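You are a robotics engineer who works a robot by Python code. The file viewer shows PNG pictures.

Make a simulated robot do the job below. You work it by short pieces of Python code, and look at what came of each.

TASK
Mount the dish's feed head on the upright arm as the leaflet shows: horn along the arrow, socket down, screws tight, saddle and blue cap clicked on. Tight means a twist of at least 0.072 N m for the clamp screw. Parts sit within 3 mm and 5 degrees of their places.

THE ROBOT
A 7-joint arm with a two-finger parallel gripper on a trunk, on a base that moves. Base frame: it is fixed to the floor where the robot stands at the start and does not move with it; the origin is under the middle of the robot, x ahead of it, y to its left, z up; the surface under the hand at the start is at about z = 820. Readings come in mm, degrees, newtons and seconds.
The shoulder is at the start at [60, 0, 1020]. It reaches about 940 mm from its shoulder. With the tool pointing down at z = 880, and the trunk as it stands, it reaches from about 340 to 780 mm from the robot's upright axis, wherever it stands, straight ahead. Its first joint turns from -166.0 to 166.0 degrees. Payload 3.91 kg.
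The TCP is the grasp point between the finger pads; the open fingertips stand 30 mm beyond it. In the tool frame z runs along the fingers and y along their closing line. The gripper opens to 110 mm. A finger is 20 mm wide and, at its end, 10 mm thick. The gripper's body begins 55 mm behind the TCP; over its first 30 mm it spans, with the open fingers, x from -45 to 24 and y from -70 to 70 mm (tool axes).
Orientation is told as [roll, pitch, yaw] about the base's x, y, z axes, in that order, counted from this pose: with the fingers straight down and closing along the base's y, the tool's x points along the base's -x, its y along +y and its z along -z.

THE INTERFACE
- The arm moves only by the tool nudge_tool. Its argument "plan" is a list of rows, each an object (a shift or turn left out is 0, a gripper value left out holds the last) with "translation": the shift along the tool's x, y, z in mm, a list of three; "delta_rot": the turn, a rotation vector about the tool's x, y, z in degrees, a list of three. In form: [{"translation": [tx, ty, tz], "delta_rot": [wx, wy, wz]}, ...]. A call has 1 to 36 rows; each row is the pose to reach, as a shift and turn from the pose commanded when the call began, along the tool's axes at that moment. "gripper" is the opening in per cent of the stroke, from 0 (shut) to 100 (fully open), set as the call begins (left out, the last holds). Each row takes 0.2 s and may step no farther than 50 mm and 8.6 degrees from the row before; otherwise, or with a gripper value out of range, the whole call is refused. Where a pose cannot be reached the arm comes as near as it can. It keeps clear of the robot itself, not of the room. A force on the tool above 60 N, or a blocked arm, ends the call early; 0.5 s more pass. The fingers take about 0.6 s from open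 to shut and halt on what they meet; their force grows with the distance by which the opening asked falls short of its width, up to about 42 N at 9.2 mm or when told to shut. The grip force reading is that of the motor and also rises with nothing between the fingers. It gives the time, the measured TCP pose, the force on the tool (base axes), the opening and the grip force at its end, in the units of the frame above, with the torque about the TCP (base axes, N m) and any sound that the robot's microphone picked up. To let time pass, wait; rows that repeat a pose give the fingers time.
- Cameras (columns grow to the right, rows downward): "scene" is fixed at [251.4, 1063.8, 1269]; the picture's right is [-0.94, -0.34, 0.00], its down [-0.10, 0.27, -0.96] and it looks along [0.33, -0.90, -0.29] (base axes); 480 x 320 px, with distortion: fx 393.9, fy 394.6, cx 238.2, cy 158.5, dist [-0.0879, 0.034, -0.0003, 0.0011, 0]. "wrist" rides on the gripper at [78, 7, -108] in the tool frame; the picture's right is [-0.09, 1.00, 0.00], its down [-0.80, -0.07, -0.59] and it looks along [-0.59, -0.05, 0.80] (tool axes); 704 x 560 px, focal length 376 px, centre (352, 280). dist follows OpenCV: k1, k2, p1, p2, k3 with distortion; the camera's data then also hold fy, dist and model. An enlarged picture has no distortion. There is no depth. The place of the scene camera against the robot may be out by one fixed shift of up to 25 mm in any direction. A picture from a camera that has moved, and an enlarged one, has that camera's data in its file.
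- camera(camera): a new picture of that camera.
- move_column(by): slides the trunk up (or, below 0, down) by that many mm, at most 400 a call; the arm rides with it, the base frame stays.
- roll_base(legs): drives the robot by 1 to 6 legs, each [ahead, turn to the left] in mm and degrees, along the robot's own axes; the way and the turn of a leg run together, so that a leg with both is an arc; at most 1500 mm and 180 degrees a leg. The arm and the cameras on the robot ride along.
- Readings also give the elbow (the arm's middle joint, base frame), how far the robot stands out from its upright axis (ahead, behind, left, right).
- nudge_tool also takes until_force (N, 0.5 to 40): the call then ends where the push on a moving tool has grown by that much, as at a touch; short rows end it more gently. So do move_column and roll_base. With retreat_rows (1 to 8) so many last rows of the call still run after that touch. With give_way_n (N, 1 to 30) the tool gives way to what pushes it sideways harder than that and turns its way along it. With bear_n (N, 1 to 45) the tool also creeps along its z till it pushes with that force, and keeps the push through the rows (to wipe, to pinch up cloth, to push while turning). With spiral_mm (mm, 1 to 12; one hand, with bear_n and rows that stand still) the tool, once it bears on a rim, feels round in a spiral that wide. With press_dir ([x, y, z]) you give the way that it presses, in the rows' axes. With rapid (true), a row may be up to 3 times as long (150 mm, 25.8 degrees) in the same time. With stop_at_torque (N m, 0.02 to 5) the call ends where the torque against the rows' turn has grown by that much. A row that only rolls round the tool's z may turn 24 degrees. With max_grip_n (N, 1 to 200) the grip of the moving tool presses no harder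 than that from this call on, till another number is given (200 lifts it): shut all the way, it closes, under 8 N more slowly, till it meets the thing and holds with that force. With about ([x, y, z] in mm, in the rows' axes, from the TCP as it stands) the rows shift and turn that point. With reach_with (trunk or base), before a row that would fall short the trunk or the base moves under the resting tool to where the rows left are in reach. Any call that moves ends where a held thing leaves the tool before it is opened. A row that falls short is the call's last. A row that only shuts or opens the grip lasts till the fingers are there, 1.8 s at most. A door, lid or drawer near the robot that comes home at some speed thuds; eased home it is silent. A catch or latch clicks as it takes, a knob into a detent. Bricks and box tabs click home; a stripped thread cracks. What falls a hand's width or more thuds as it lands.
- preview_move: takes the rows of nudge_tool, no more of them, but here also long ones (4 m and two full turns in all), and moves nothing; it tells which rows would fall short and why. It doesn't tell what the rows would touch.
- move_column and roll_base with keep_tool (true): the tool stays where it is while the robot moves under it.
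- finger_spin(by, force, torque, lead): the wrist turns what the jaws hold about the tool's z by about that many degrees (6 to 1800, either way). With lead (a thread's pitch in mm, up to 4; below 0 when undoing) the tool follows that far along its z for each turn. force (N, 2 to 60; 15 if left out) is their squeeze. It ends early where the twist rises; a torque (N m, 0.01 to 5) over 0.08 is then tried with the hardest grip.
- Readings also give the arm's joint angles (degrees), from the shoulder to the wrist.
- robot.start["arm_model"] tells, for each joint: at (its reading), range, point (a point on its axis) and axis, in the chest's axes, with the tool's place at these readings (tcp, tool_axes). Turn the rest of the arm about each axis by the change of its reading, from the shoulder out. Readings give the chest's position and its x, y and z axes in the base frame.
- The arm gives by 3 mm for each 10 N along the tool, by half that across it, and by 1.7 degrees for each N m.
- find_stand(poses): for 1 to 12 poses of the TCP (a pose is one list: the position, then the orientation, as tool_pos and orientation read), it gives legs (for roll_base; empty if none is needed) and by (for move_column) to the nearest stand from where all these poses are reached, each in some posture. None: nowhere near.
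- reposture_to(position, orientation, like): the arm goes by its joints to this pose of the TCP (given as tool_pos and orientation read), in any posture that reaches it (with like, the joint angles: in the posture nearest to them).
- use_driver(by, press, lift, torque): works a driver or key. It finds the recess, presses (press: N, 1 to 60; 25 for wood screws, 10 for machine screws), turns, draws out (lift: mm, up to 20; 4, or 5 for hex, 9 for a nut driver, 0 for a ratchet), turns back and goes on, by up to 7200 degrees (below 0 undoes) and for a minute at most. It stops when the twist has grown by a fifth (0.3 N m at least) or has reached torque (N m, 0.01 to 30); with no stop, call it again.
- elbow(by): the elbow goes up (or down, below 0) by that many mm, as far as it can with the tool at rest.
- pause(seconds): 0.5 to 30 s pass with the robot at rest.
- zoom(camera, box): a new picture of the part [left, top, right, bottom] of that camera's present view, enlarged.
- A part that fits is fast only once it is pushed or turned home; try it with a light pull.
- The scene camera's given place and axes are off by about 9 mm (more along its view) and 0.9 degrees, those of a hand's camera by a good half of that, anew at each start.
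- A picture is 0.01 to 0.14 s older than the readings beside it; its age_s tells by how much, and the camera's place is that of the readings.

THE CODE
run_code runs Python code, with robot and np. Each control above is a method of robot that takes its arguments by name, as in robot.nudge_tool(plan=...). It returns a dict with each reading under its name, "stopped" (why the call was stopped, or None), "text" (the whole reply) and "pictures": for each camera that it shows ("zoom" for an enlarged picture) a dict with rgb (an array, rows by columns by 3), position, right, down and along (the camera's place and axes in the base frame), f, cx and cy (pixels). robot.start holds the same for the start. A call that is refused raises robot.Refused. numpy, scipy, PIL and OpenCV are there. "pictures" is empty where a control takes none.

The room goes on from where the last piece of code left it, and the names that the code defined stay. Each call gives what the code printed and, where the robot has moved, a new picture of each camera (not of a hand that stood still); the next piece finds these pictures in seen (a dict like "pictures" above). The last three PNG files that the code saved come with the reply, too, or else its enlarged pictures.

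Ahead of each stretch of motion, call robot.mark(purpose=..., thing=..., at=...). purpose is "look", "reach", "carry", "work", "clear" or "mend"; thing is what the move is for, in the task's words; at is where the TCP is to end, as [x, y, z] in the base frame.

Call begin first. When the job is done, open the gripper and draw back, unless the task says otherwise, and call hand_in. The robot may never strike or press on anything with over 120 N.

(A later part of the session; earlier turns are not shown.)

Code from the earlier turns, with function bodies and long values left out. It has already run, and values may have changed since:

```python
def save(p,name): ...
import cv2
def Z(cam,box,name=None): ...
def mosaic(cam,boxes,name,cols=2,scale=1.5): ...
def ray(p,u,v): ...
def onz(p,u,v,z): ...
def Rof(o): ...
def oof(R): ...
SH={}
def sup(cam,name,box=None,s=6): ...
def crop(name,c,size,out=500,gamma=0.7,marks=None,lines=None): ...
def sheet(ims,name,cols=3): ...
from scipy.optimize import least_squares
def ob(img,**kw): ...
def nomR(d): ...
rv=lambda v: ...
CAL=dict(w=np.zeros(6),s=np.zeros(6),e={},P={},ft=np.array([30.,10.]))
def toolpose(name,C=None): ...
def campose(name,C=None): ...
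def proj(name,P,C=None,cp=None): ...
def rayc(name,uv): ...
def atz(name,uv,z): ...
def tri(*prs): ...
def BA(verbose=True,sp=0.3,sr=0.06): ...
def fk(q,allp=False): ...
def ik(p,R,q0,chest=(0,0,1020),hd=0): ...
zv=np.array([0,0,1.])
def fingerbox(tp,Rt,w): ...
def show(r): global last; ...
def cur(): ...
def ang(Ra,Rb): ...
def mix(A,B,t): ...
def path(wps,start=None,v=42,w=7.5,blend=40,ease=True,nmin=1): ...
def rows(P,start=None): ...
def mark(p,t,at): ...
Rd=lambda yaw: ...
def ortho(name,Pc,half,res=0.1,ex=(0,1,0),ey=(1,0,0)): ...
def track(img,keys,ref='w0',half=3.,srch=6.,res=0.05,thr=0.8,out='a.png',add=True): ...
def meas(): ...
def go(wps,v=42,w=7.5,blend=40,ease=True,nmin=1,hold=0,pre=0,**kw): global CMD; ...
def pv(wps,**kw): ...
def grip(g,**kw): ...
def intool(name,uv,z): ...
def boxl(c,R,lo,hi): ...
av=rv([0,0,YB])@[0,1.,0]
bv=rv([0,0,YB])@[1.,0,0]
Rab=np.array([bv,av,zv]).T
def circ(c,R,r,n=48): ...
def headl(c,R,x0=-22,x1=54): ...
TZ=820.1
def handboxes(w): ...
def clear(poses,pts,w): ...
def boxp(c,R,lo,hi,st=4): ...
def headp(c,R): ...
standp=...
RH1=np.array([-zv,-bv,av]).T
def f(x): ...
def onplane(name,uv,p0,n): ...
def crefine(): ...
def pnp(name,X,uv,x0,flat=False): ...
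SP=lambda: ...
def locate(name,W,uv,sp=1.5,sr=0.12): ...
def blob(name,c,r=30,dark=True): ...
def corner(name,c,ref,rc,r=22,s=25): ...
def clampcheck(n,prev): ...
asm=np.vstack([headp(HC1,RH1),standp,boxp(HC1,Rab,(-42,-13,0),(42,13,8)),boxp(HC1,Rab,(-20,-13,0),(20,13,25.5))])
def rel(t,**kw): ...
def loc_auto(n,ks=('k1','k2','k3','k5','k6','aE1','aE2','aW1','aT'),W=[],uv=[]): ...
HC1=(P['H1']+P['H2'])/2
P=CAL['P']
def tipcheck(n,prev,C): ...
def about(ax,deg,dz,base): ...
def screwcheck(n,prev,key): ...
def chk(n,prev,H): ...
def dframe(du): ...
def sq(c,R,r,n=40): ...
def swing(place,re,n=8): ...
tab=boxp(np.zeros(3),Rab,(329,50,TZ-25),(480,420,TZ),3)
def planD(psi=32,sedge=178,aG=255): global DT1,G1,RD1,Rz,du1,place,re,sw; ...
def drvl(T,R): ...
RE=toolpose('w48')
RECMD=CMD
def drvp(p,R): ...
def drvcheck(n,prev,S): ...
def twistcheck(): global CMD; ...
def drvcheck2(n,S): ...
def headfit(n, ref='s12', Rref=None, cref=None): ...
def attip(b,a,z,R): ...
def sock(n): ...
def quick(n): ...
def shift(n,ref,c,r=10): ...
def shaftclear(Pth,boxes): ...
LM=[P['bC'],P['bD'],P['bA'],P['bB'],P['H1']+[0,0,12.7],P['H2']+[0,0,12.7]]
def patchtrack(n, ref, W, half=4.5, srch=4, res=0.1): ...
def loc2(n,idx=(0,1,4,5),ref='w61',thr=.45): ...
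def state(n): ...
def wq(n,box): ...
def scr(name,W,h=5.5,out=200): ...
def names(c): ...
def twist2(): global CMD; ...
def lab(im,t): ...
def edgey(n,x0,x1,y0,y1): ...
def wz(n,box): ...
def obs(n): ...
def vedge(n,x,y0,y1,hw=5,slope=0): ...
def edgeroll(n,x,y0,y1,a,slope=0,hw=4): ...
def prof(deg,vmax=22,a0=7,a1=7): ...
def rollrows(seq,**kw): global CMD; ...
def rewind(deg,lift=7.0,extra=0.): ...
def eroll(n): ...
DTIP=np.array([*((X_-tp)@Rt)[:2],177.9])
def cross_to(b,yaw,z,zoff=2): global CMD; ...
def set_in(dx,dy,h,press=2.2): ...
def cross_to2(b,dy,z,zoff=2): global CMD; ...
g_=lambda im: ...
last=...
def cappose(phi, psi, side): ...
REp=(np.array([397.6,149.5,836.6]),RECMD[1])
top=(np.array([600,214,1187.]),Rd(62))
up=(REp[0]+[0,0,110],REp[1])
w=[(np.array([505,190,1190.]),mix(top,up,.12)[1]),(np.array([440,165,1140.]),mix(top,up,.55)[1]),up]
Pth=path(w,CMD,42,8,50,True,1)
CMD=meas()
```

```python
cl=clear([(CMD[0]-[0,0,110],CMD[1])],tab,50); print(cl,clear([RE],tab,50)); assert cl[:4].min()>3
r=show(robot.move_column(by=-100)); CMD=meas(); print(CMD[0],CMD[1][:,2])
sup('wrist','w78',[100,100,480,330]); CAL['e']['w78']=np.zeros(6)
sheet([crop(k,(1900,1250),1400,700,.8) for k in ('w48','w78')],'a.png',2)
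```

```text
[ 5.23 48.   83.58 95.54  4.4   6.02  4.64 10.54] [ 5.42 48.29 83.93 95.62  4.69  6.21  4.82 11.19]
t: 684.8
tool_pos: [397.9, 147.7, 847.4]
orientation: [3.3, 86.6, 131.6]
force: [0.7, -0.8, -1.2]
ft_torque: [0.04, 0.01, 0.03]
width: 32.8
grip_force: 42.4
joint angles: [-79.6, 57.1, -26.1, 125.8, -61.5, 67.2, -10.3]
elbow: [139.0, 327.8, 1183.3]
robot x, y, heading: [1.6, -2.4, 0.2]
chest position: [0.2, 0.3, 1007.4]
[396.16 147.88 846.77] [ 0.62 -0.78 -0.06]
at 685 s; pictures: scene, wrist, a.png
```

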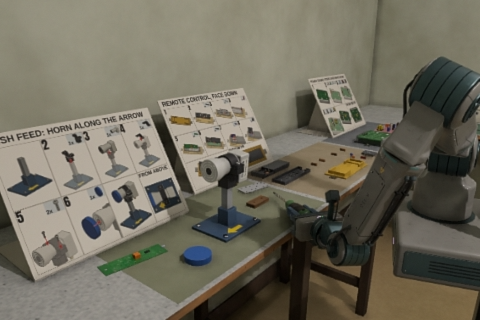

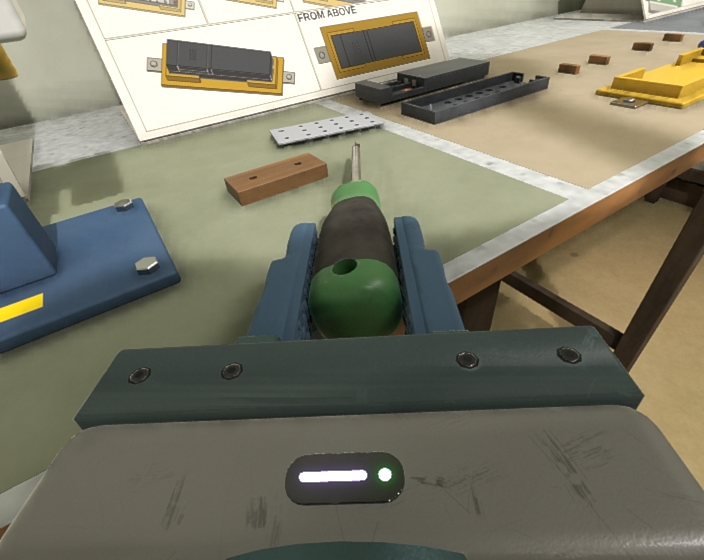

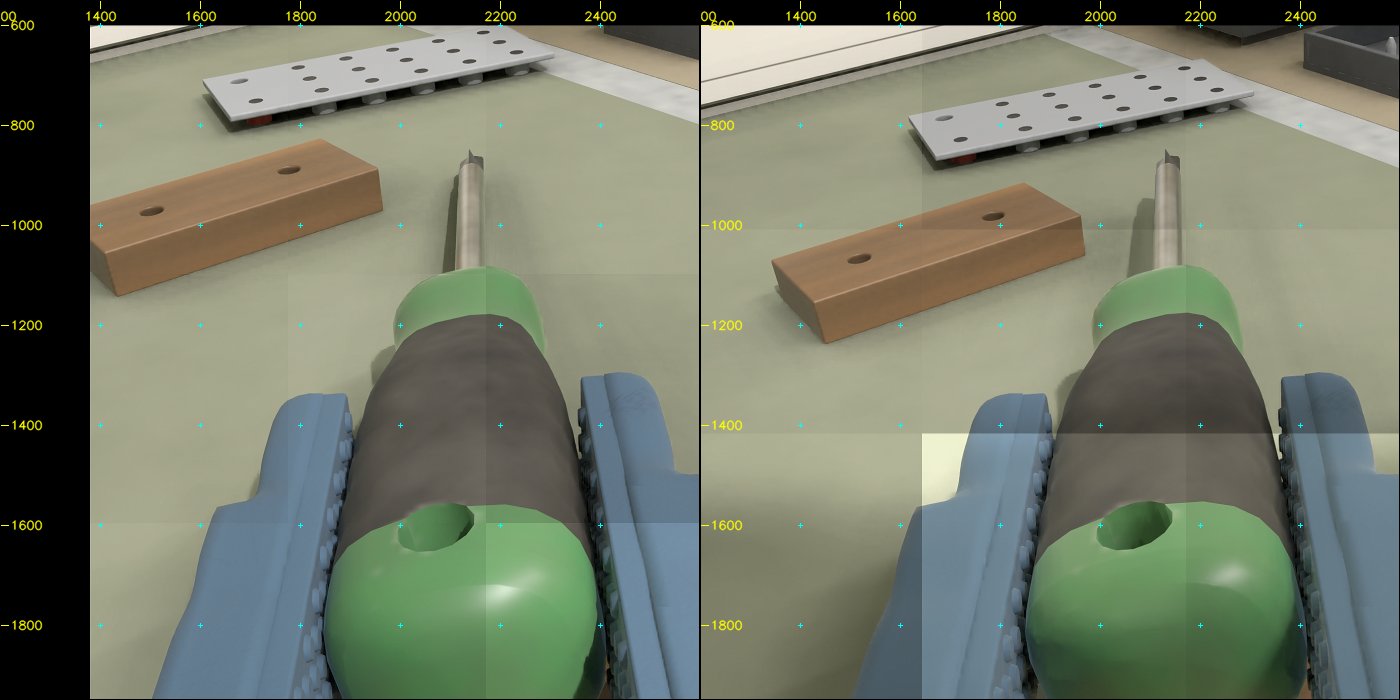

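```python
r=go([(CMD[0]-[0,0,13],CMD[1])],v=2.5,until_force=2.0)
mark('clear','screwdriver',CMD[0]+[0,0,60])
r=grip(46); CMD=meas()
def capedge(n,c0,r0=30,z=834.):
    # rim points of the blue cap along rays from its middle
    im=SH[n]['rgb'].astype(np.float32); bl=(im[...,2]-im[...,0])/(im[...,2]+im[...,0]+1); out=[]
    for t in np.radians(np.arange(0,360,5)):
        s=np.arange(20,45,.05); uv=proj(n,np.array([c0[0]+s*np.cos(t),c0[1]+s*np.sin(t),np.full(len(s),z)]).T).astype(np.float32)
        v=cv2.remap(bl,uv[None,:,0]-.5,uv[None,:,1]-.5,cv2.INTER_LINEAR)[0]; i=np.argmax(v<0.2)
        if i>0: out.append(uv[i])
    return np.array(out)
def cylres(n,U,c,R,r,z0,z1):
    from scipy.spatial import ConvexHull
    pts=proj(n,np.array(circ(c+R[:,2]*z0,R,r,96)+circ(c+R[:,2]*z1,R,r,96))); H=ConvexHull(pts).equations
    return (U@H[:,:2].T+H[:,2]).max(1)
EU={k:capedge(k,(568,390)) for k in ('w63','w73','w4','w25','w38','w42') if SH[k]['rgb'][tuple(np.round(proj(k,np.array([568,390,834.]))[::-1]).astype(int).clip(0,3300))].sum()>0}
print({k:len(v) for k,v in EU.items()})
for ks in [[k] for k in EU]+[list(EU)]:
    s=least_squares(lambda x:np.concatenate([cylres(k,EU[k],np.array([x[0],x[1],TZ]),np.eye(3),x[2],0,x[3]) for k in ks]+[[(x[3]-14)*(1 if len(ks)>1 else 30)]]),[568,390,30,14],loss='cauchy'); print(ks,s.x.round(2),np.median(abs(s.fun)).round(2))
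```

```text
rows 7
t: 686.7
tool_pos: [397.7, 146.8, 836.7]
orientation: [3.7, 86.5, 132.2]
force: [0.6, -0.6, -0.4]
ft_torque: [0.05, 0.03, 0.0]
width: 32.8
grip_force: 42.0
joint angles: [-79.2, 58.6, -25.5, 125.2, -61.3, 66.8, -9.4]
elbow: [138.4, 332.4, 1175.1]
joints allow a turn about the tool's z of: [230.0, -170.0]
robot x, y, heading: [1.6, -2.4, 0.2]
chest position: [0.2, 0.4, 1007.4]
stopped in row 7: the force on the tool changed by as much as was asked; the commanded pose now lies on the row's line, as far along as the tool got
aim [396.16 147.88 833.77] [  3.58  86.58 132.02] meas [397.57 147.89 836.77] [  3.37  86.47 131.9 ]
t: 687.3
tool_pos: [397.7, 146.9, 836.7]
orientation: [3.9, 86.5, 132.3]
force: [-0.6, 0.3, -0.3]
mean force: [0.12, 0.47, -0.39]
ft_torque: [-0.02, -0.03, -0.02]
width: 50.7
grip_force: 0.1
joint angles: [-79.2, 58.6, -25.5, 125.2, -61.3, 66.8, -9.4]
elbow: [138.4, 332.4, 1175.1]
joints allow a turn about the tool's z of: [230.0, -170.0]
robot x, y, heading: [1.6, -2.4, 0.2]
chest position: [0.1, 0.3, 1007.4]
{'w63': 72, 'w73': 72, 'w4': 72, 'w25': 72, 'w38': 72, 'w42': 72}
['w63'] [569.07 390.45  29.45  14.  ] 0.45
['w73'] [568.81 390.58  29.4   14.  ] 0.38
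['w4'] [569.22 391.    29.48  13.99] 0.77
['w25'] [569.08 390.77  29.41  13.99] 0.58
['w38'] [569.2  391.27  29.52  13.99] 0.53
['w42'] [569.22 391.24  29.56  13.99] 0.38
['w63', 'w73', 'w4', 'w25', 'w38', 'w42'] [569.2  391.01  29.54  13.91] 1.34
at 687 s; pictures: scene, wrist
```

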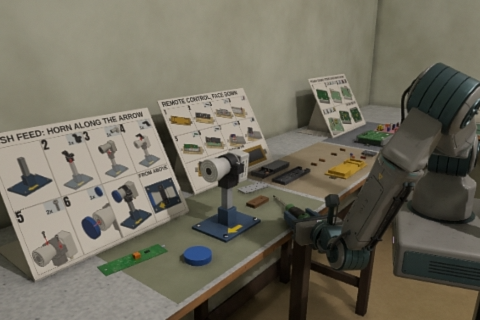

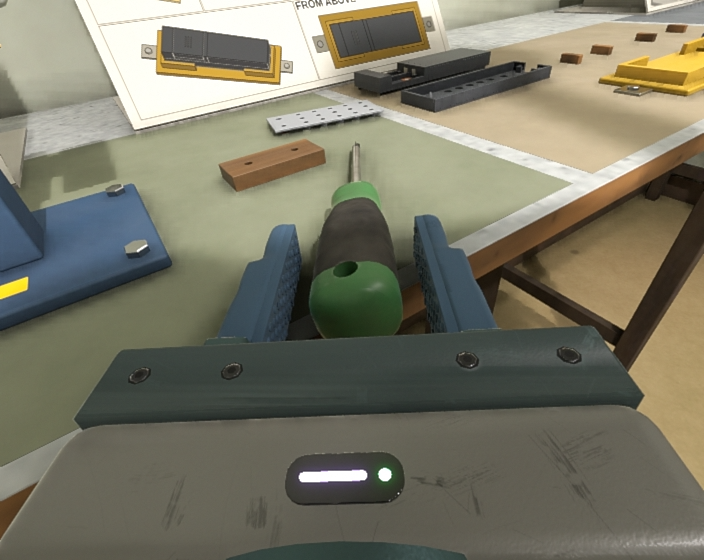

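```python
DRVREL=CMD
PHI,PSI=35,15
cP,sP=np.cos(np.radians(PHI)),np.sin(np.radians(PHI))
def handon(c,n,u,h0=2.2,off=2.5):
    # c: middle of the cap's open rim, n: its axis toward the closed top, u: lean of the hand
    z=-(n*cP+u*sP); x=-(n*sP-u*cP); R=np.stack([x,np.cross(z,x),z],1)
    corner=c+n*h0+u*off
    return corner-R@[10,0,30],R
CAP0=np.array([569.15,390.9,TZ])
uF=np.cos(np.radians(PSI))*(-bv)+np.sin(np.radians(PSI))*zv
uP=rv([0,0,5])@(-bv)
PICK=handon(CAP0,zv,uP); FIN=handon(HC1+51.7*av,av,uF)
print(PICK[0],oof(PICK[1]),[(PICK[0]+PICK[1]@[x,0,30]-CAP0)@Rab for x in (10,-10)],FIN[0],oof(FIN[1]),ang(PICK[1],FIN[1]))
drv2=np.array([CMD[0]+CMD[1]@[rr*np.cos(t),rr*np.sin(t),s] for s,rr in [(x,16) for x in range(-36,80,6)]+[(x,3) for x in range(80,180,8)] for t in np.linspace(0,6.28,12)])
Rv1=mix(CMD,(CMD[0],Rd(128)),.25)[1]
w=[(CMD[0]+[-4,4,45],mix(CMD,(CMD[0],Rd(128)),.10)[1]),(np.array([400,215,935.]),mix((CMD[0],Rv1),PICK,.35)[1]),(np.array([455,385,925.]),mix((CMD[0],Rv1),PICK,.85)[1]),(PICK[0]+[0,0,45],PICK[1]),(PICK[0]+[0,0,20],PICK[1])]
Pth=path(w,CMD,40,8,35,True,1); print(len(Pth))
Pd=[mix(Pth[i],Pth[i+1],t) for i in range(len(Pth)-1) for t in (0,.5)]
for nm,pts in (('asm',asm),('stand',standp),('tab',tab),('drv',drv2)): print(nm,clear(Pd,pts,80).round(0))
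q=np.array(last['joint angles'])
for p,R in Pth[::3]+[Pth[-1]]:
    q,e=ik(p,R,q,chest=(0,0,1007)); print(p.round(),R[:,2].round(2),q.round(),round(e,1))
pv(w,v=40,w=8,blend=35)
```

```text
[557.93 393.5  852.61] [ -0.   -35.   -13.07] [array([-2.49, -0.22,  2.2 ]), array([13.83,  1.21, 13.67])] [583.82 309.02 982.34] [-81.26  12.24  17.87] 90.43523000246991
24
asm [ 38.  71. 137.  99.  65.  67. 151. 149.]
stand [ 76. 105. 158. 117.  65.  67. 151. 153.]
tab [  9.  52.  98. 100.  18.  22.  19.  29.]
drv [ 22.  57.  69. 127.  25.  25.  20.  25.]
[396. 149. 852.] [ 0.62 -0.78 -0.11] [-79.  54. -26. 127. -62.  66. -11.] 0.0
[395. 170. 897.] [ 0.52 -0.78 -0.35] [-77.  40. -26. 125. -54.  64. -13.] 0.0
[398. 195. 918.] [ 0.42 -0.73 -0.54] [-76.  33. -27. 121. -44.  63.  -6.] 0.0
[404. 227. 932.] [ 0.36 -0.62 -0.7 ] [-75.  29. -27. 116. -36.  60.   4.] 0.0
[420. 275. 931.] [ 0.35 -0.5  -0.79] [-75.  31. -28. 110. -27.  56.  18.] 0.0
[436. 326. 928.] [ 0.38 -0.37 -0.85] [-77.  33. -31. 104. -20.  51.  34.] 0.0
[457. 374. 924.] [ 0.45 -0.25 -0.86] [-79.  37. -34.  99. -15.  44.  52.] 0.0
[540. 392. 902.] [ 0.54 -0.14 -0.83] [-74.  46. -38.  91.  -8.  34.  65.] 0.0
[558. 394. 873.] [ 0.56 -0.13 -0.82] [-72.  50. -38.  90.  -6.  29.  68.] 0.0
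24 every row is in reach
at 687 s; pictures: scene, wrist
```

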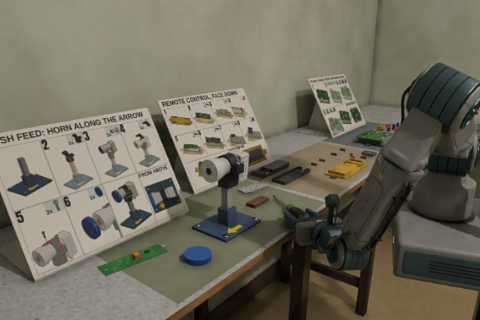

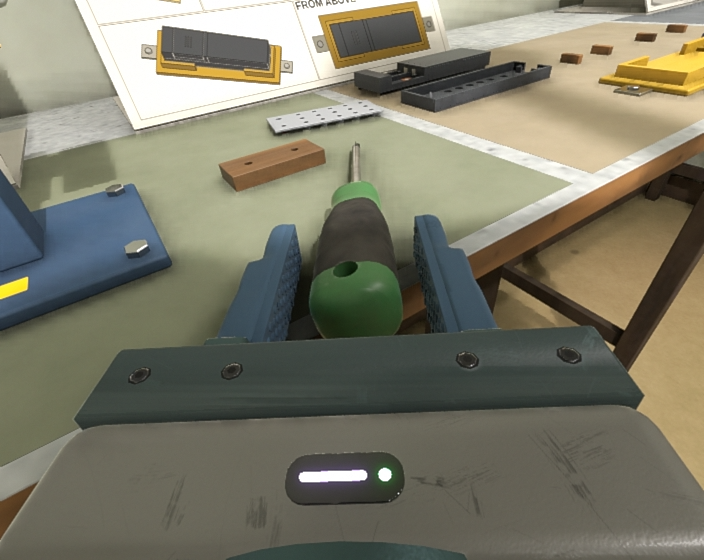

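```python
mark('reach','blue cap',PICK[0])
r=go(w,v=40,w=8,blend=35,gripper=70); CMD=meas()
sup('wrist','w79'); CAL['e']['w79']=np.zeros(6)
L=[circ(CAP0+[0,0,z],np.eye(3),29.5) for z in (0,14)]
im=crop('w79',(1700,1300),3400,1300,.8,lines=[proj('w79',np.array(l)) for l in L],marks=[proj('w79',P[k]) for k in ('bA','bB','bC','bD','aT','aW1','aW2','aE1','aE2')]); sheet([im],'a.png',1)
```

```text
rows 24
t: 692.7
tool_pos: [557.4, 392.9, 873.3]
orientation: [-0.3, -35.1, -12.8]
force: [-0.4, 0.1, 0.5]
ft_torque: [-0.01, -0.01, 0.03]
width: 76.8
grip_force: 0.1
joint angles: [-71.7, 49.7, -36.6, 90.1, -7.9, 29.6, 69.4]
elbow: [180.6, 290.1, 1232.2]
joints allow a turn about the tool's z of: [150.0, -280.0]
robot x, y, heading: [1.6, -2.4, 0.2]
chest position: [0.2, 0.3, 1007.8]
aim [557.93 393.5  872.61] [ -0.   -35.   -13.07] meas [557.15 392.71 872.42] [ -0.29 -35.13 -12.98]
at 693 s; pictures: scene, wrist, a.png
```

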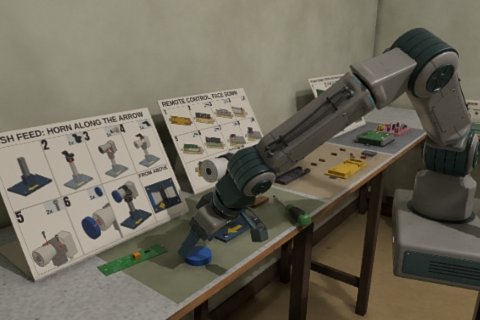

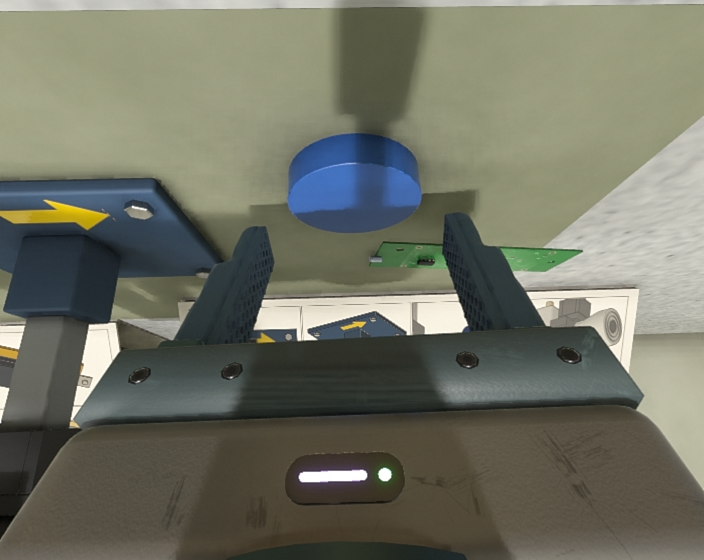

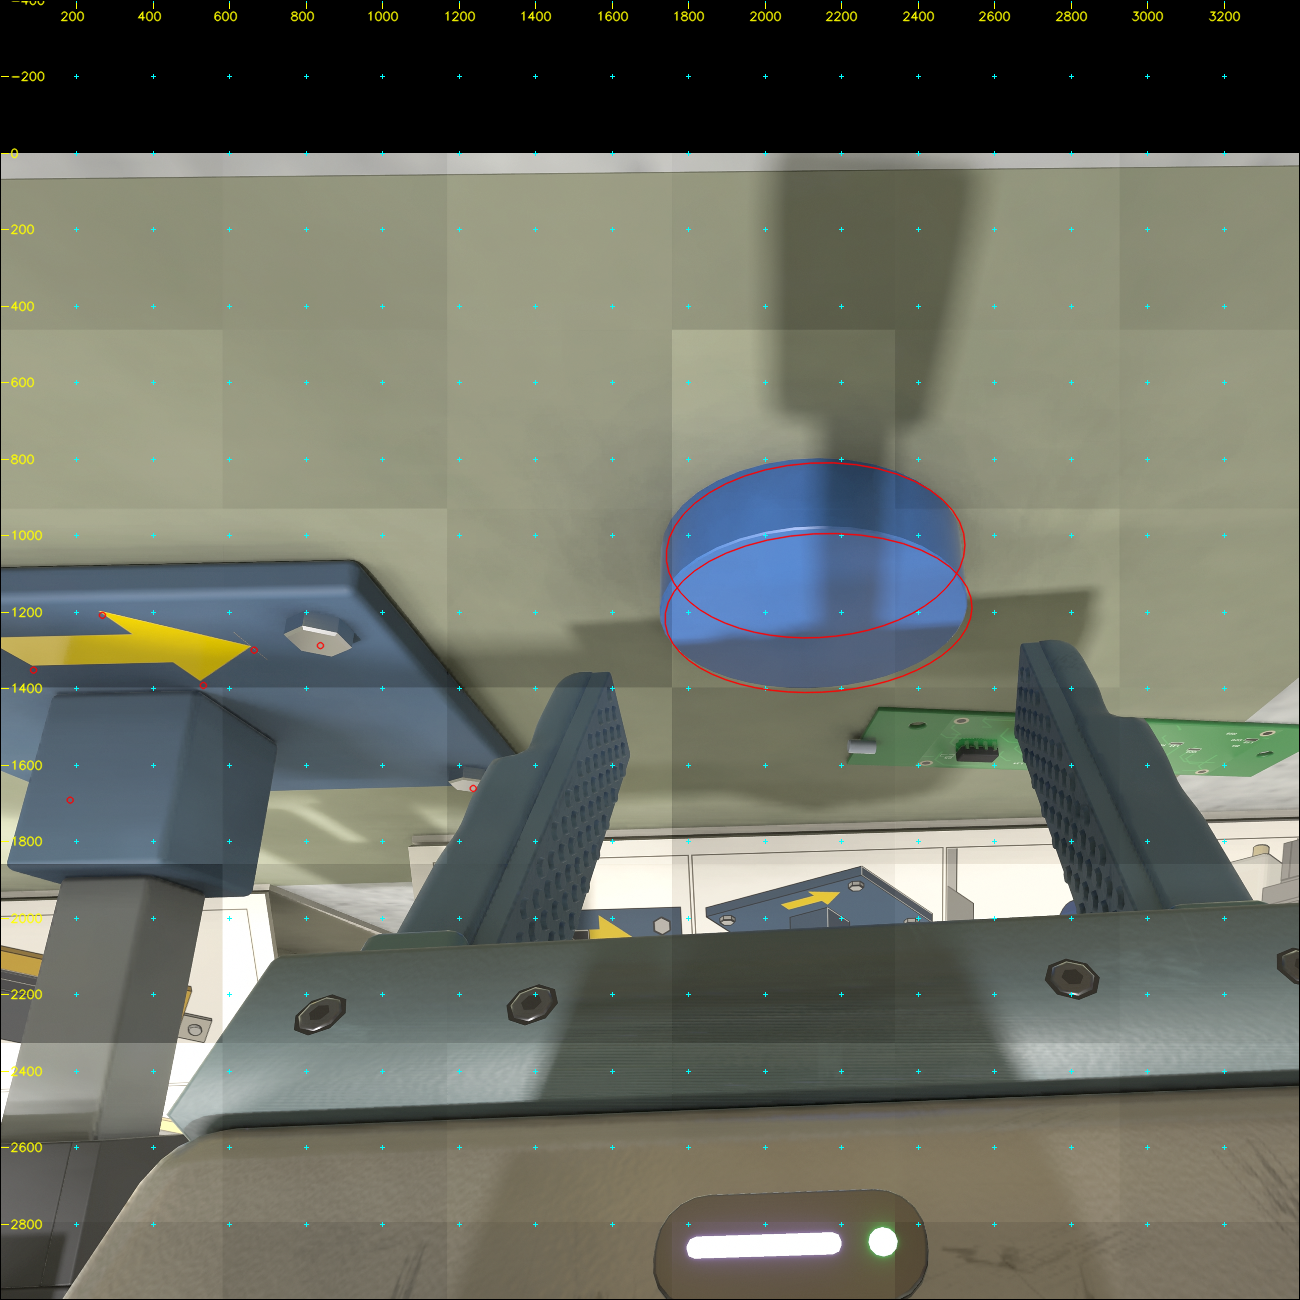

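```python
def bluehull(n,c,R,span=60):
    from scipy.spatial import ConvexHull
    pts=proj(n,np.array(circ(c,R,29.5,72)+circ(c+R[:,2]*14,R,29.5,72))); H=ConvexHull(pts); m=pts.mean(0)
    im=SH[n]['rgb'].astype(np.float32); bl=(im[...,2]-im[...,1])/(im[...,2]+im[...,1]+8); out=[]
    V=pts[H.vertices]
    for i in range(len(V)):
        t=V[(i+1)%len(V)]-V[i-1]; nn=np.array([t[1],-t[0]])/np.linalg.norm(t); nn*=np.sign(nn@(V[i]-m))
        s=np.arange(-span,span,.25); uv=(V[i]+s[:,None]*nn).astype(np.float32); v=cv2.remap(bl,uv[None,:,0]-.5,uv[None,:,1]-.5,cv2.INTER_LINEAR)[0]
        if v[:20].mean()>.13 and v[-20:].mean()<.03:
            j=np.argmax(v<(v[:20].mean()+v[-20:].mean())/2); out.append(uv[j])
    return np.array(out)
def loccap(n):
    U=bluehull(n,CAP0,np.eye(3),40)
    def f(e):
        CAL['e'][n]=e; return np.concatenate([cylres(n,U,CAP0,np.eye(3),29.5,0,14)/3,e/np.array([1.5]*3+[.12]*3)])
    s=least_squares(f,np.zeros(6),loss='cauchy'); CAL['e'][n]=s.x; print(len(U),s.x,np.median(abs(s.fun[:-6]))*3)
    tp,Rt=toolpose(n); print('off PICK',tp-PICK[0],'low corners',[(tp+Rt@[10,y,30]-CAP0)@Rab for y in (-29.5,29.5)]); return tp,Rt
tp,Rt=loccap('w79')
sheet([crop('w79',proj('w79',tp+Rt@[0,y,28]),400,500,.6,marks=[proj('w79',tp+Rt@[x,y,30]) for x in (-10,10)]) for y in (-38.4,38.4)],'a.png',2)
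CMD=mix(CMD,(tp,Rt),.7)
r=go([(PICK[0]+[0,0,.3],PICK[1])],v=8,until_force=4)
sup('wrist','w80',[220,100,480,330]); CAL['e']['w80']=np.zeros(6); tp,Rt=loccap('w80')
sheet([crop('w80',(2130,1350),1400,900,.7,lines=[proj('w80',np.array(l)) for l in L])],'b.png',1)
```

```text
56 [-0.    0.93  1.19 -0.04 -0.05  0.  ] 0.5367152888842561
off PICK [-0.89  0.05 20.62] low corners [array([ -0.74, -29.99,  22.99]), array([-5.73, 28.8 , 22.72])]
rows 5
t: 694.1
tool_pos: [558.4, 391.8, 851.4]
orientation: [-0.3, -35.1, -12.7]
force: [-0.3, 0.8, -0.1]
ft_torque: [0.04, -0.02, 0.02]
width: 76.8
grip_force: 0.0
joint angles: [-71.5, 51.8, -36.4, 90.3, -7.6, 27.7, 70.3]
elbow: [181.1, 294.5, 1220.2]
joints allow a turn about the tool's z of: [150.0, -280.0]
robot x, y, heading: [1.6, -2.4, 0.2]
chest position: [0.2, 0.4, 1007.8]
aim [557.93 393.5  852.91] [ -0.   -35.   -13.07] meas [557.61 392.89 851.75] [ -0.38 -35.17 -12.9 ]
43 [-0.24  0.27  0.52  0.01  0.02 -0.  ] 0.44252331141967716
off PICK [-0.9   0.12 -0.2 ] low corners [array([ -0.77, -29.97,   2.2 ]), array([-5.76, 28.82,  1.86])]
at 694 s; pictures: scene, wrist, a.png, b.png
```

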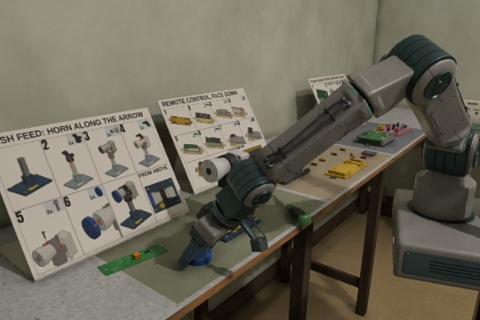

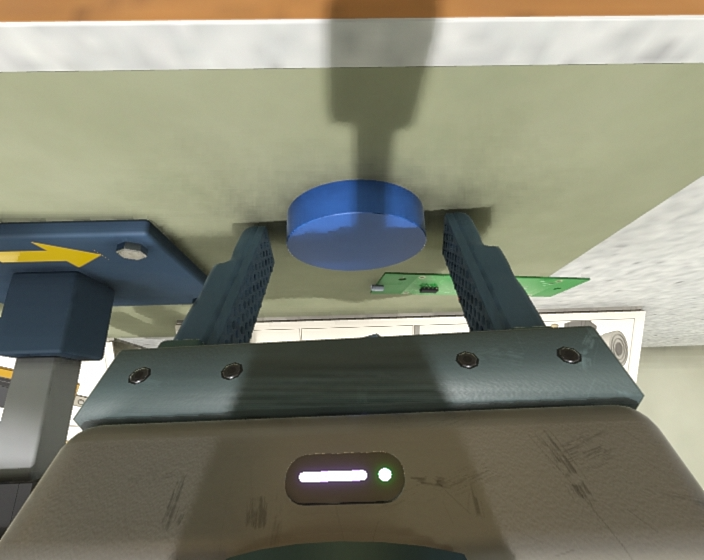

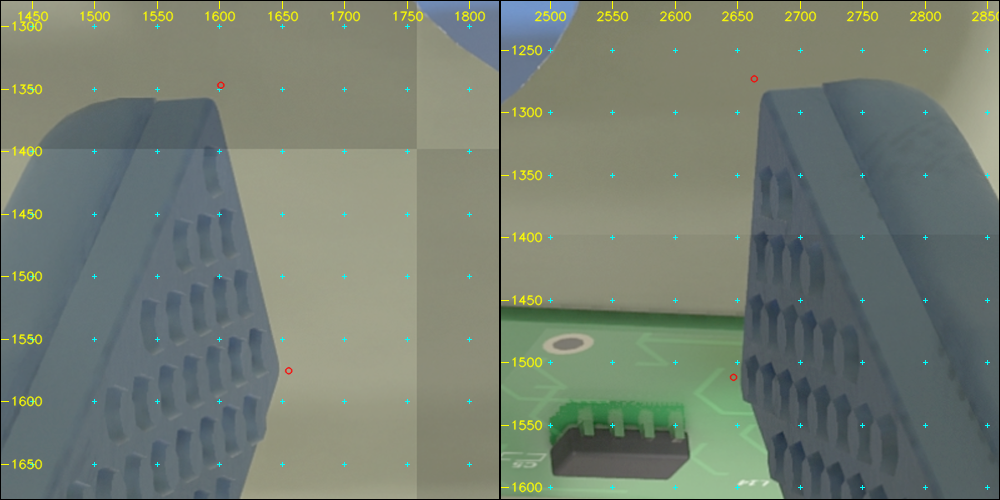

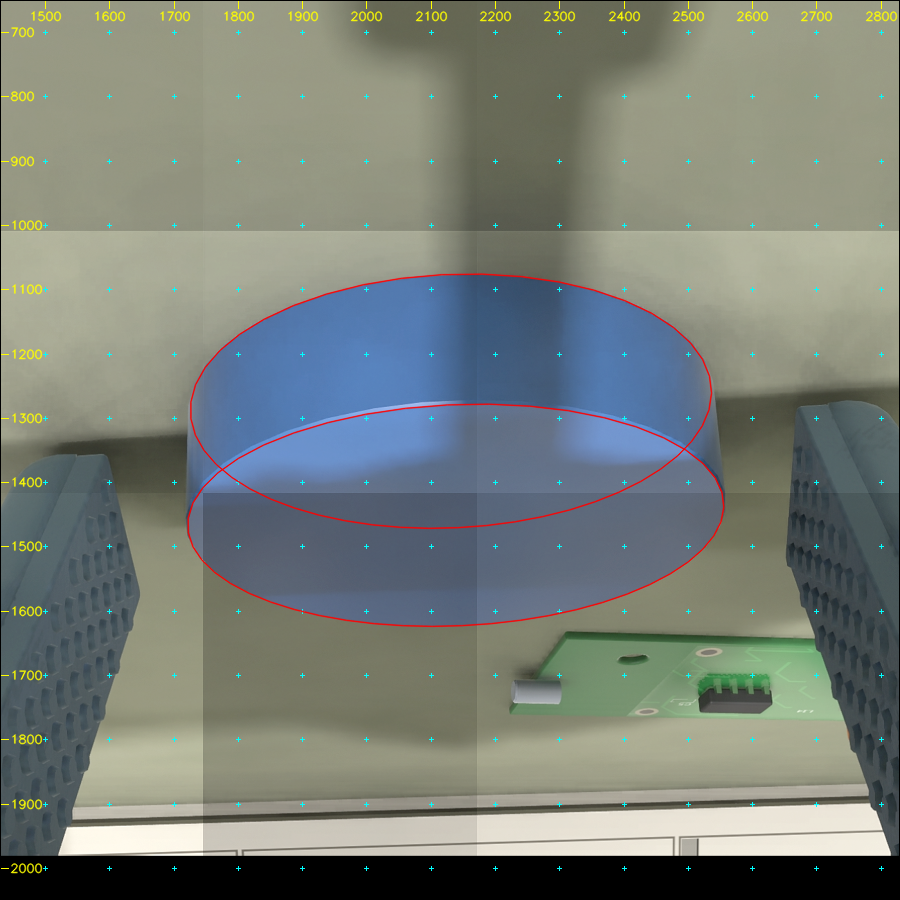

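```python
r=grip(0,max_grip_n=38)
sup('wrist','w81',[220,100,480,330]); CAL['e']['w81']=CAL['e']['w80'].copy()
tp,Rt=toolpose('w81'); CT=(CAP0-tp)@Rt; CR=Rt.T@np.eye(3)
def capinhand(n,c0,Rc0,sr=0.5):
    tp,Rt=toolpose(n); U=bluehull(n,tp+Rt@c0,Rt@Rc0,30)
    def f(x): return np.concatenate([cylres(n,U,tp+Rt@(c0+x[:3]),Rt@Rc0@rv([x[3],x[4],0]),29.5,0,14),x[:3]/3,x[3:]/sr])
    s=least_squares(f,np.zeros(5),loss='cauchy'); print(len(U),'cap change',s.x,np.median(abs(s.fun[:-5]))); return c0+s.x[:3],Rc0@rv([s.x[3],s.x[4],0])
CT1,CR1=capinhand('w81',CT,CR); print(CT1,CR1[:,2])
def capl(n,c,Rc):
    tp,Rt=toolpose(n); return [proj(n,np.array(circ(tp+Rt@(c+Rc[:,2]*z),Rt@Rc,29.5))) for z in (0,14)]
sheet([crop('w81',(2130,1350),1200,900,.7,lines=capl('w81',CT1,CR1))],'b.png',1)
CMD=mix(CMD,(tp,Rt),.7)
w=[(CMD[0]+[0,0,30],CMD[1]),(CMD[0]+[8,-5,100],mix(PICK,FIN,.55)[1]),(FIN[0]+50*av,FIN[1]),(FIN[0]+24*av,FIN[1])]
Pth=path(w,CMD,30,8,20,True,1); print(len(Pth))
for nm,pts in (('asm',asm),('stand',standp),('tab',tab)): print(nm,clear(Pth[1:],pts,59).round(0))
q=np.array(last['joint angles'])
for p,R in Pth[::2]+[Pth[-1]]:
    q,e=ik(p,R,q,chest=(0,0,1007)); pts=np.array(fk(q,True)[2])+[0,0,1007]; print(p.round(),q.round(),round(e,1),'elbow',pts[3].round(),'wrist',pts[5].round())
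pv(w,v=30,w=8,blend=20)
```

```text
t: 695.1
tool_pos: [558.6, 391.9, 851.8]
orientation: [0.0, -35.0, -13.0]
force: [0.1, -0.7, 0.4]
mean force: [0.06, -0.23, 0.12]
ft_torque: [0.01, -0.03, 0.0]
width: 58.1
grip_force: 42.1
joint angles: [-71.3, 51.7, -36.2, 90.4, -7.4, 27.5, 70.2]
elbow: [183.8, 290.2, 1222.8]
joints allow a turn about the tool's z of: [150.0, -280.0]
robot x, y, heading: [1.6, -2.4, 0.2]
chest position: [0.1, 0.3, 1007.8]
44 cap change [-0.78  0.1   0.18  0.13  0.19] 0.26730823847141494
[ 8.62 -0.1  33.54] [-0.58 -0.   -0.82]
15
asm [ 39.  74. 124. 105.  16.  39.  16.  39.]
stand [ 81. 110. 158. 128.  75.  95.  64.  86.]
tab [115. 145. 143. 188.  95. 101. 131. 139.]
[558. 394. 864.] [-71.  50. -36.  90.  -8.  29.  70.] 0.0 elbow [ 181.  289. 1226.] wrist [ 444.  420. 1032.]
[560. 392. 899.] [-70.  50. -35.  82. -10.  45.  63.] 0.0 elbow [ 188.  286. 1226.] wrist [ 458.  447. 1068.]
[562. 391. 920.] [-68.  55. -35.  70. -12.  63.  54.] 0.0 elbow [ 204.  295. 1202.] wrist [ 475.  484. 1081.]
[565. 389. 941.] [-65.  60. -35.  57. -15.  80.  44.] 0.0 elbow [ 223.  305. 1168.] wrist [ 491.  518. 1083.]
[572. 383. 958.] [-62.  67. -36.  44. -20.  95.  32.] 0.0 elbow [ 247.  311. 1126.] wrist [ 508.  541. 1072.]
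[584. 371. 969.] [-59.  75. -38.  31. -26. 106.  18.] 0.0 elbow [ 273.  309. 1078.] wrist [ 527.  551. 1048.]
[596. 357. 980.] [-56.  81. -42.  23. -33. 112.   3.] 0.0 elbow [ 291.  302. 1041.] wrist [ 540.  550. 1019.]
[591. 332. 982.] [-61.  75. -43.  42. -34. 104.   6.] 0.0 elbow [ 262.  315. 1081.] wrist [ 535.  527. 1013.]
[591. 332. 982.] [-61.  75. -43.  42. -34. 104.   6.] 0.0 elbow [ 262.  315. 1081.] wrist [ 535.  527. 1013.]
15 every row is in reach
at 695 s; pictures: scene, wrist, b.png
```

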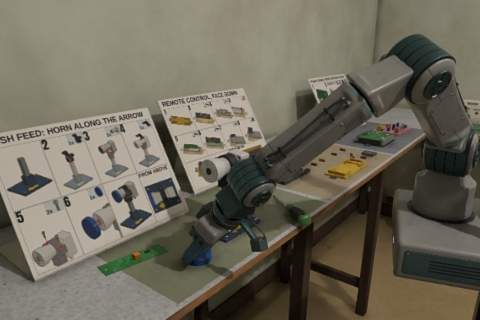

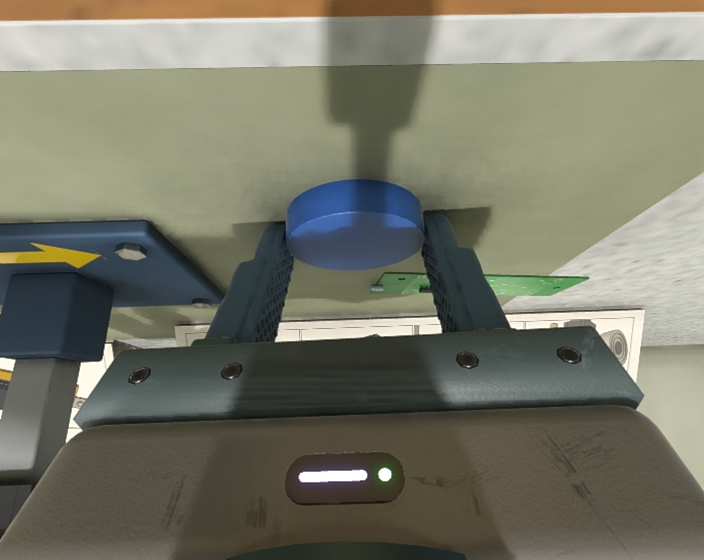

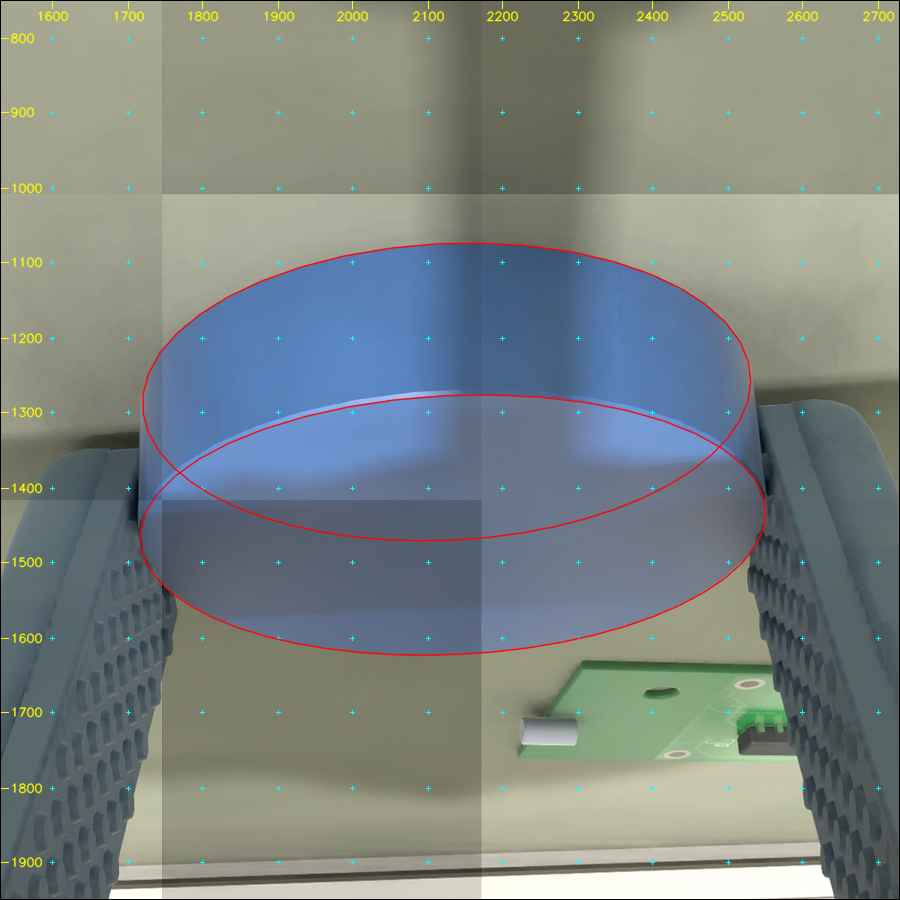

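```python
def alignR(R,Rc,axis):
    n=R@Rc[:,2]; return rv(np.degrees(np.cross(n,axis)))@R
RFN=alignR(FIN[1],CR1,av)
capat=lambda c,R=None: (c-(RFN if R is None else R)@CT1,RFN if R is None else R)
w=[(CMD[0]+[0,0,30],CMD[1]),(CMD[0]+[4,-10,100],mix(PICK,FIN,.55)[1]),capat(HC1+95*av-4*bv),capat(HC1+73.5*av)]
mark('carry','blue cap',capat(HC1+51.7*av)[0])
r=go(w,v=30,w=8,blend=16); CMD=meas()
sup('wrist','w82',[0,0,704,360]); CAL['e']['w82']=np.zeros(6)
HL=lambda n,ax,ro:[proj(n,np.array(l)) for l in headl(HC1+ax*av,rv(av*ro)@RH1,x1=50)]
sheet([crop('w82',(2000,900),2200,1320,.7,lines=capl('w82',CT1,CR1)+HL('w82',-.9,-5),marks=[proj('w82',x) for x in LM+[P[k] for k in('pA','pB','pC','aT','aW1','aW2')]])],'b.png',1)
```

```text
rows 15
t: 698.6
tool_pos: [591.5, 328.8, 983.1]
orientation: [-81.4, 12.3, 18.3]
force: [-0.3, -0.9, -0.2]
ft_torque: [0.0, 0.01, 0.03]
width: 58.1
grip_force: 41.8
joint angles: [-61.1, 72.9, -39.5, 44.2, -36.7, 103.3, 8.2]
elbow: [262.1, 312.8, 1093.7]
joints allow a turn about the tool's z of: [180.0, -190.0]
robot x, y, heading: [1.6, -2.4, 0.2]
chest position: [0.2, 0.4, 1007.8]
aim [589.82 329.86 982.39] [-81.3   12.27  18.03] meas [591.01 329.77 983.08] [-81.33  12.17  18.26]
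at 699 s; pictures: scene, wrist, b.png
```

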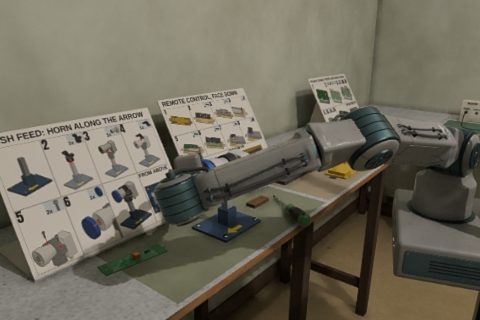

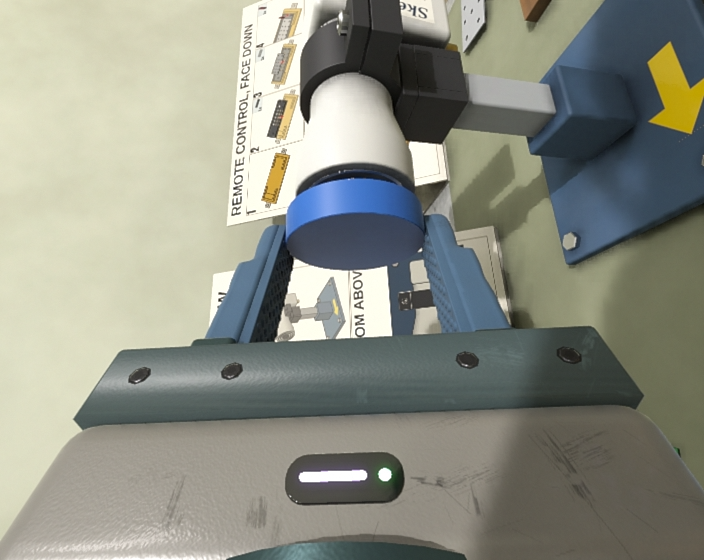

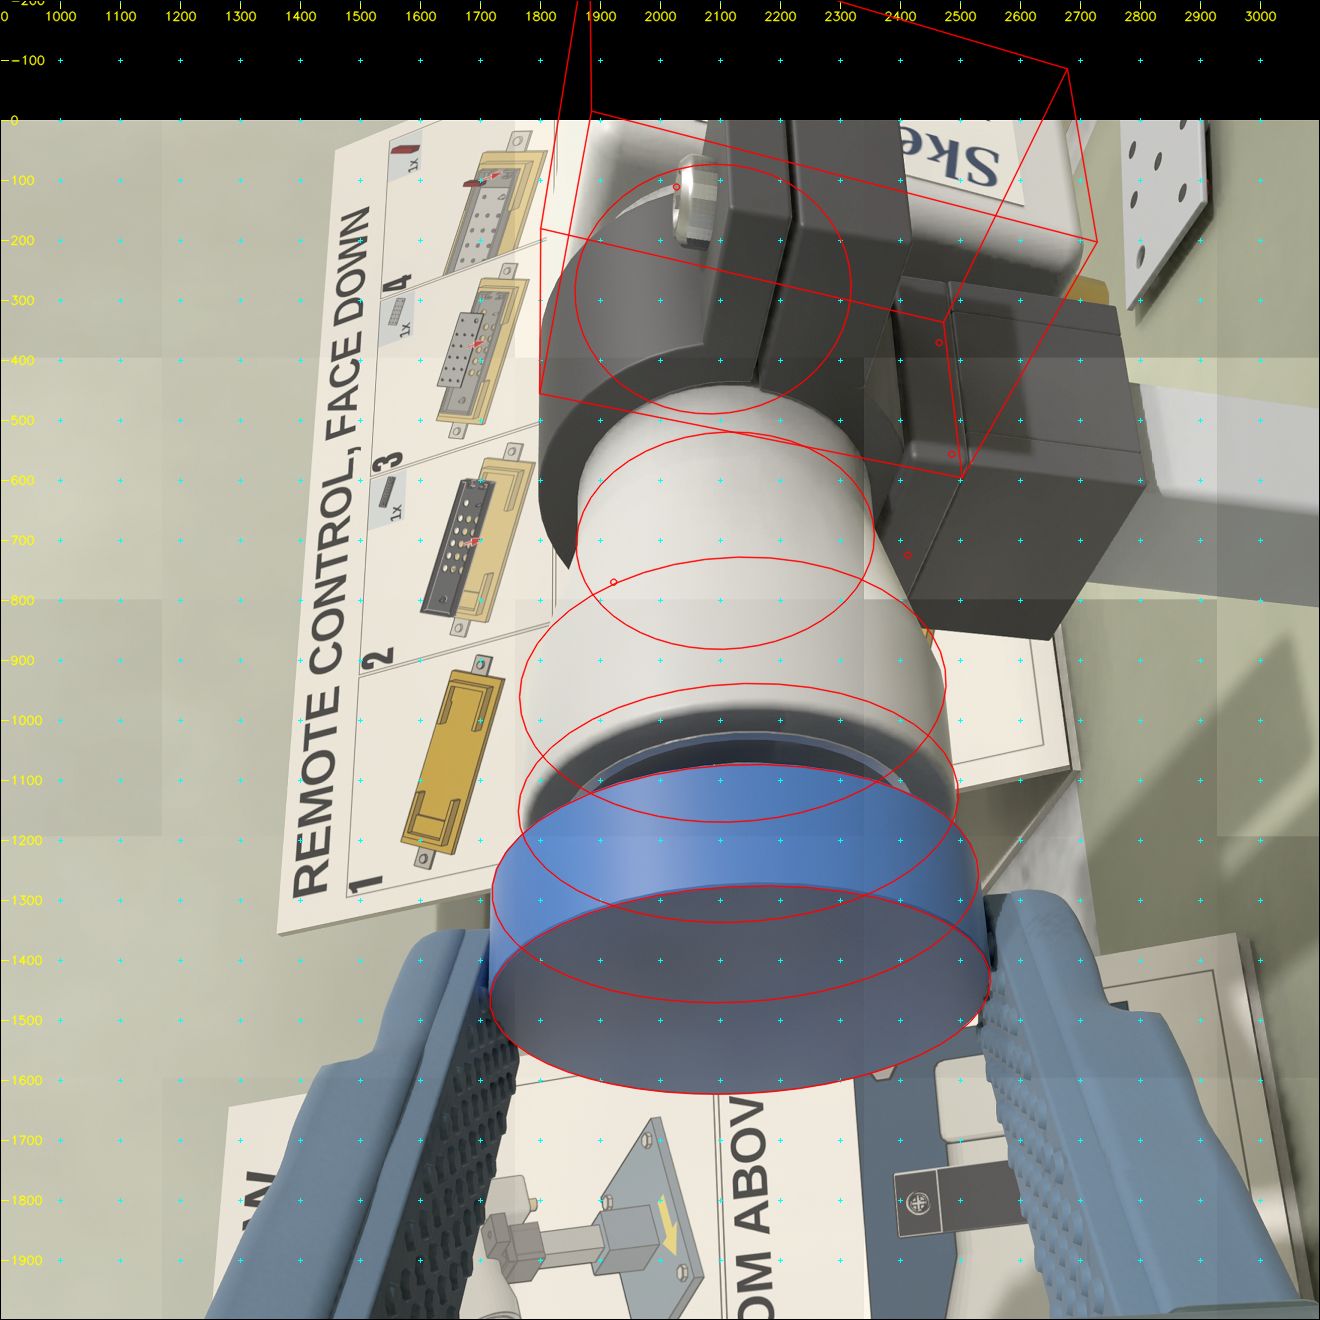

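```python
KK=['bC','aT','aW1','aW2','aE1','aE2','k3','k4','k5']
W82=[P[k] for k in KK]+[LM[4]]
sheet([lab(crop('w82',proj('w82',x),(200 if i in(0,9) else 90),300,.7,marks=[proj('w82',x)]),(KK+['S'])[i]) for i,x in enumerate(W82)],'a.png',5)
```

```text
at 699 s; pictures: a.png
```

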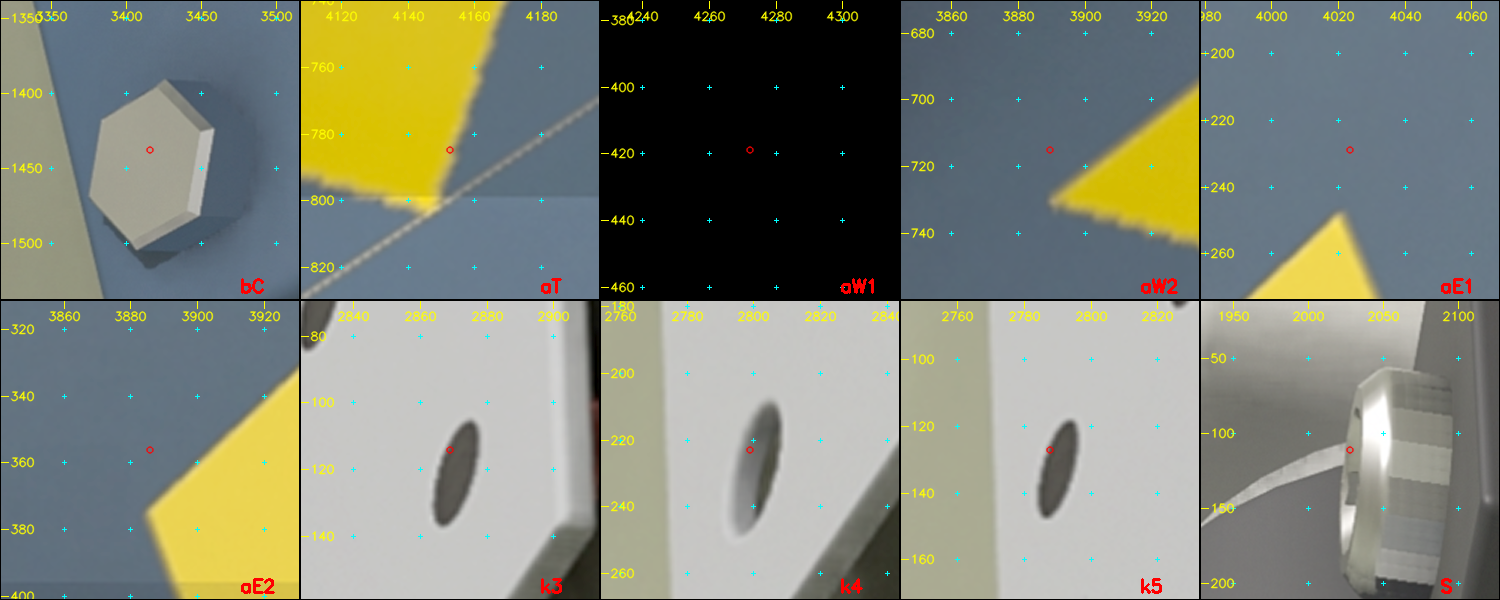

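```python
K82=['bC','aT','aW2','aE1','aE2','k3','k4','k5']
U82=[[3413.5,1450],[4148,804],[3888.5,731],[4021,247],[3884.5,375],[2870.7,121.2],[2800.7,228.7],[2790.2,132.8],[2028.5,136]]
W82=[P[k] for k in K82]+[LM[4]]
locate('w82',W82,U82,sp=2,sr=.25)
CT2,CR2=capinhand('w82',CT1,CR1)
def caprel(n,c,Rc):
    tp,Rt=toolpose(n); q=(tp+Rt@c-HC1)@Rab; print('cap rim centre',q,'axis tilt deg',np.degrees((Rt@Rc[:,2])@Rab)[[0,2]]); return q
caprel('w82',CT2,CR2)
def hornl(n,c,r=27.0): return [proj(n,np.array(circ(c+av*z,RH1,rr,96))) for z,rr in ((22.5,20),(47.5,r),(64,r))]
ls=hornl('w82',HC1-.9*av)
sheet([crop('w82',(2130,950),900,900,.7,lines=ls)],'b.png',1)
sheet([crop('w82',c,200,400,.7,lines=ls) for c in ((1790,1100),(2140,990),(2480,1060))]+[crop('w82',c,200,400,1.5) for c in ((1790,1100),(2140,990),(2480,1060))],'a.png',3)
```

```text
locate [-1.35 -0.65  0.16 -0.04 -0.06  0.1 ] res [ 0.8 -0.4  0.7  0.3 -1.4  1.1  0.3  0.6 -0.5 -1.5  0.2 -0.3  0.3  0.3 -0.4  0.1  0.  -0.2]
22 cap change [-0.   -0.05  0.53 -0.16 -0.04] 0.28789211283003624
cap rim centre [ 0.24 72.71  0.82] axis tilt deg [-0.43 -0.05]
at 699 s; pictures: b.png, a.png
```

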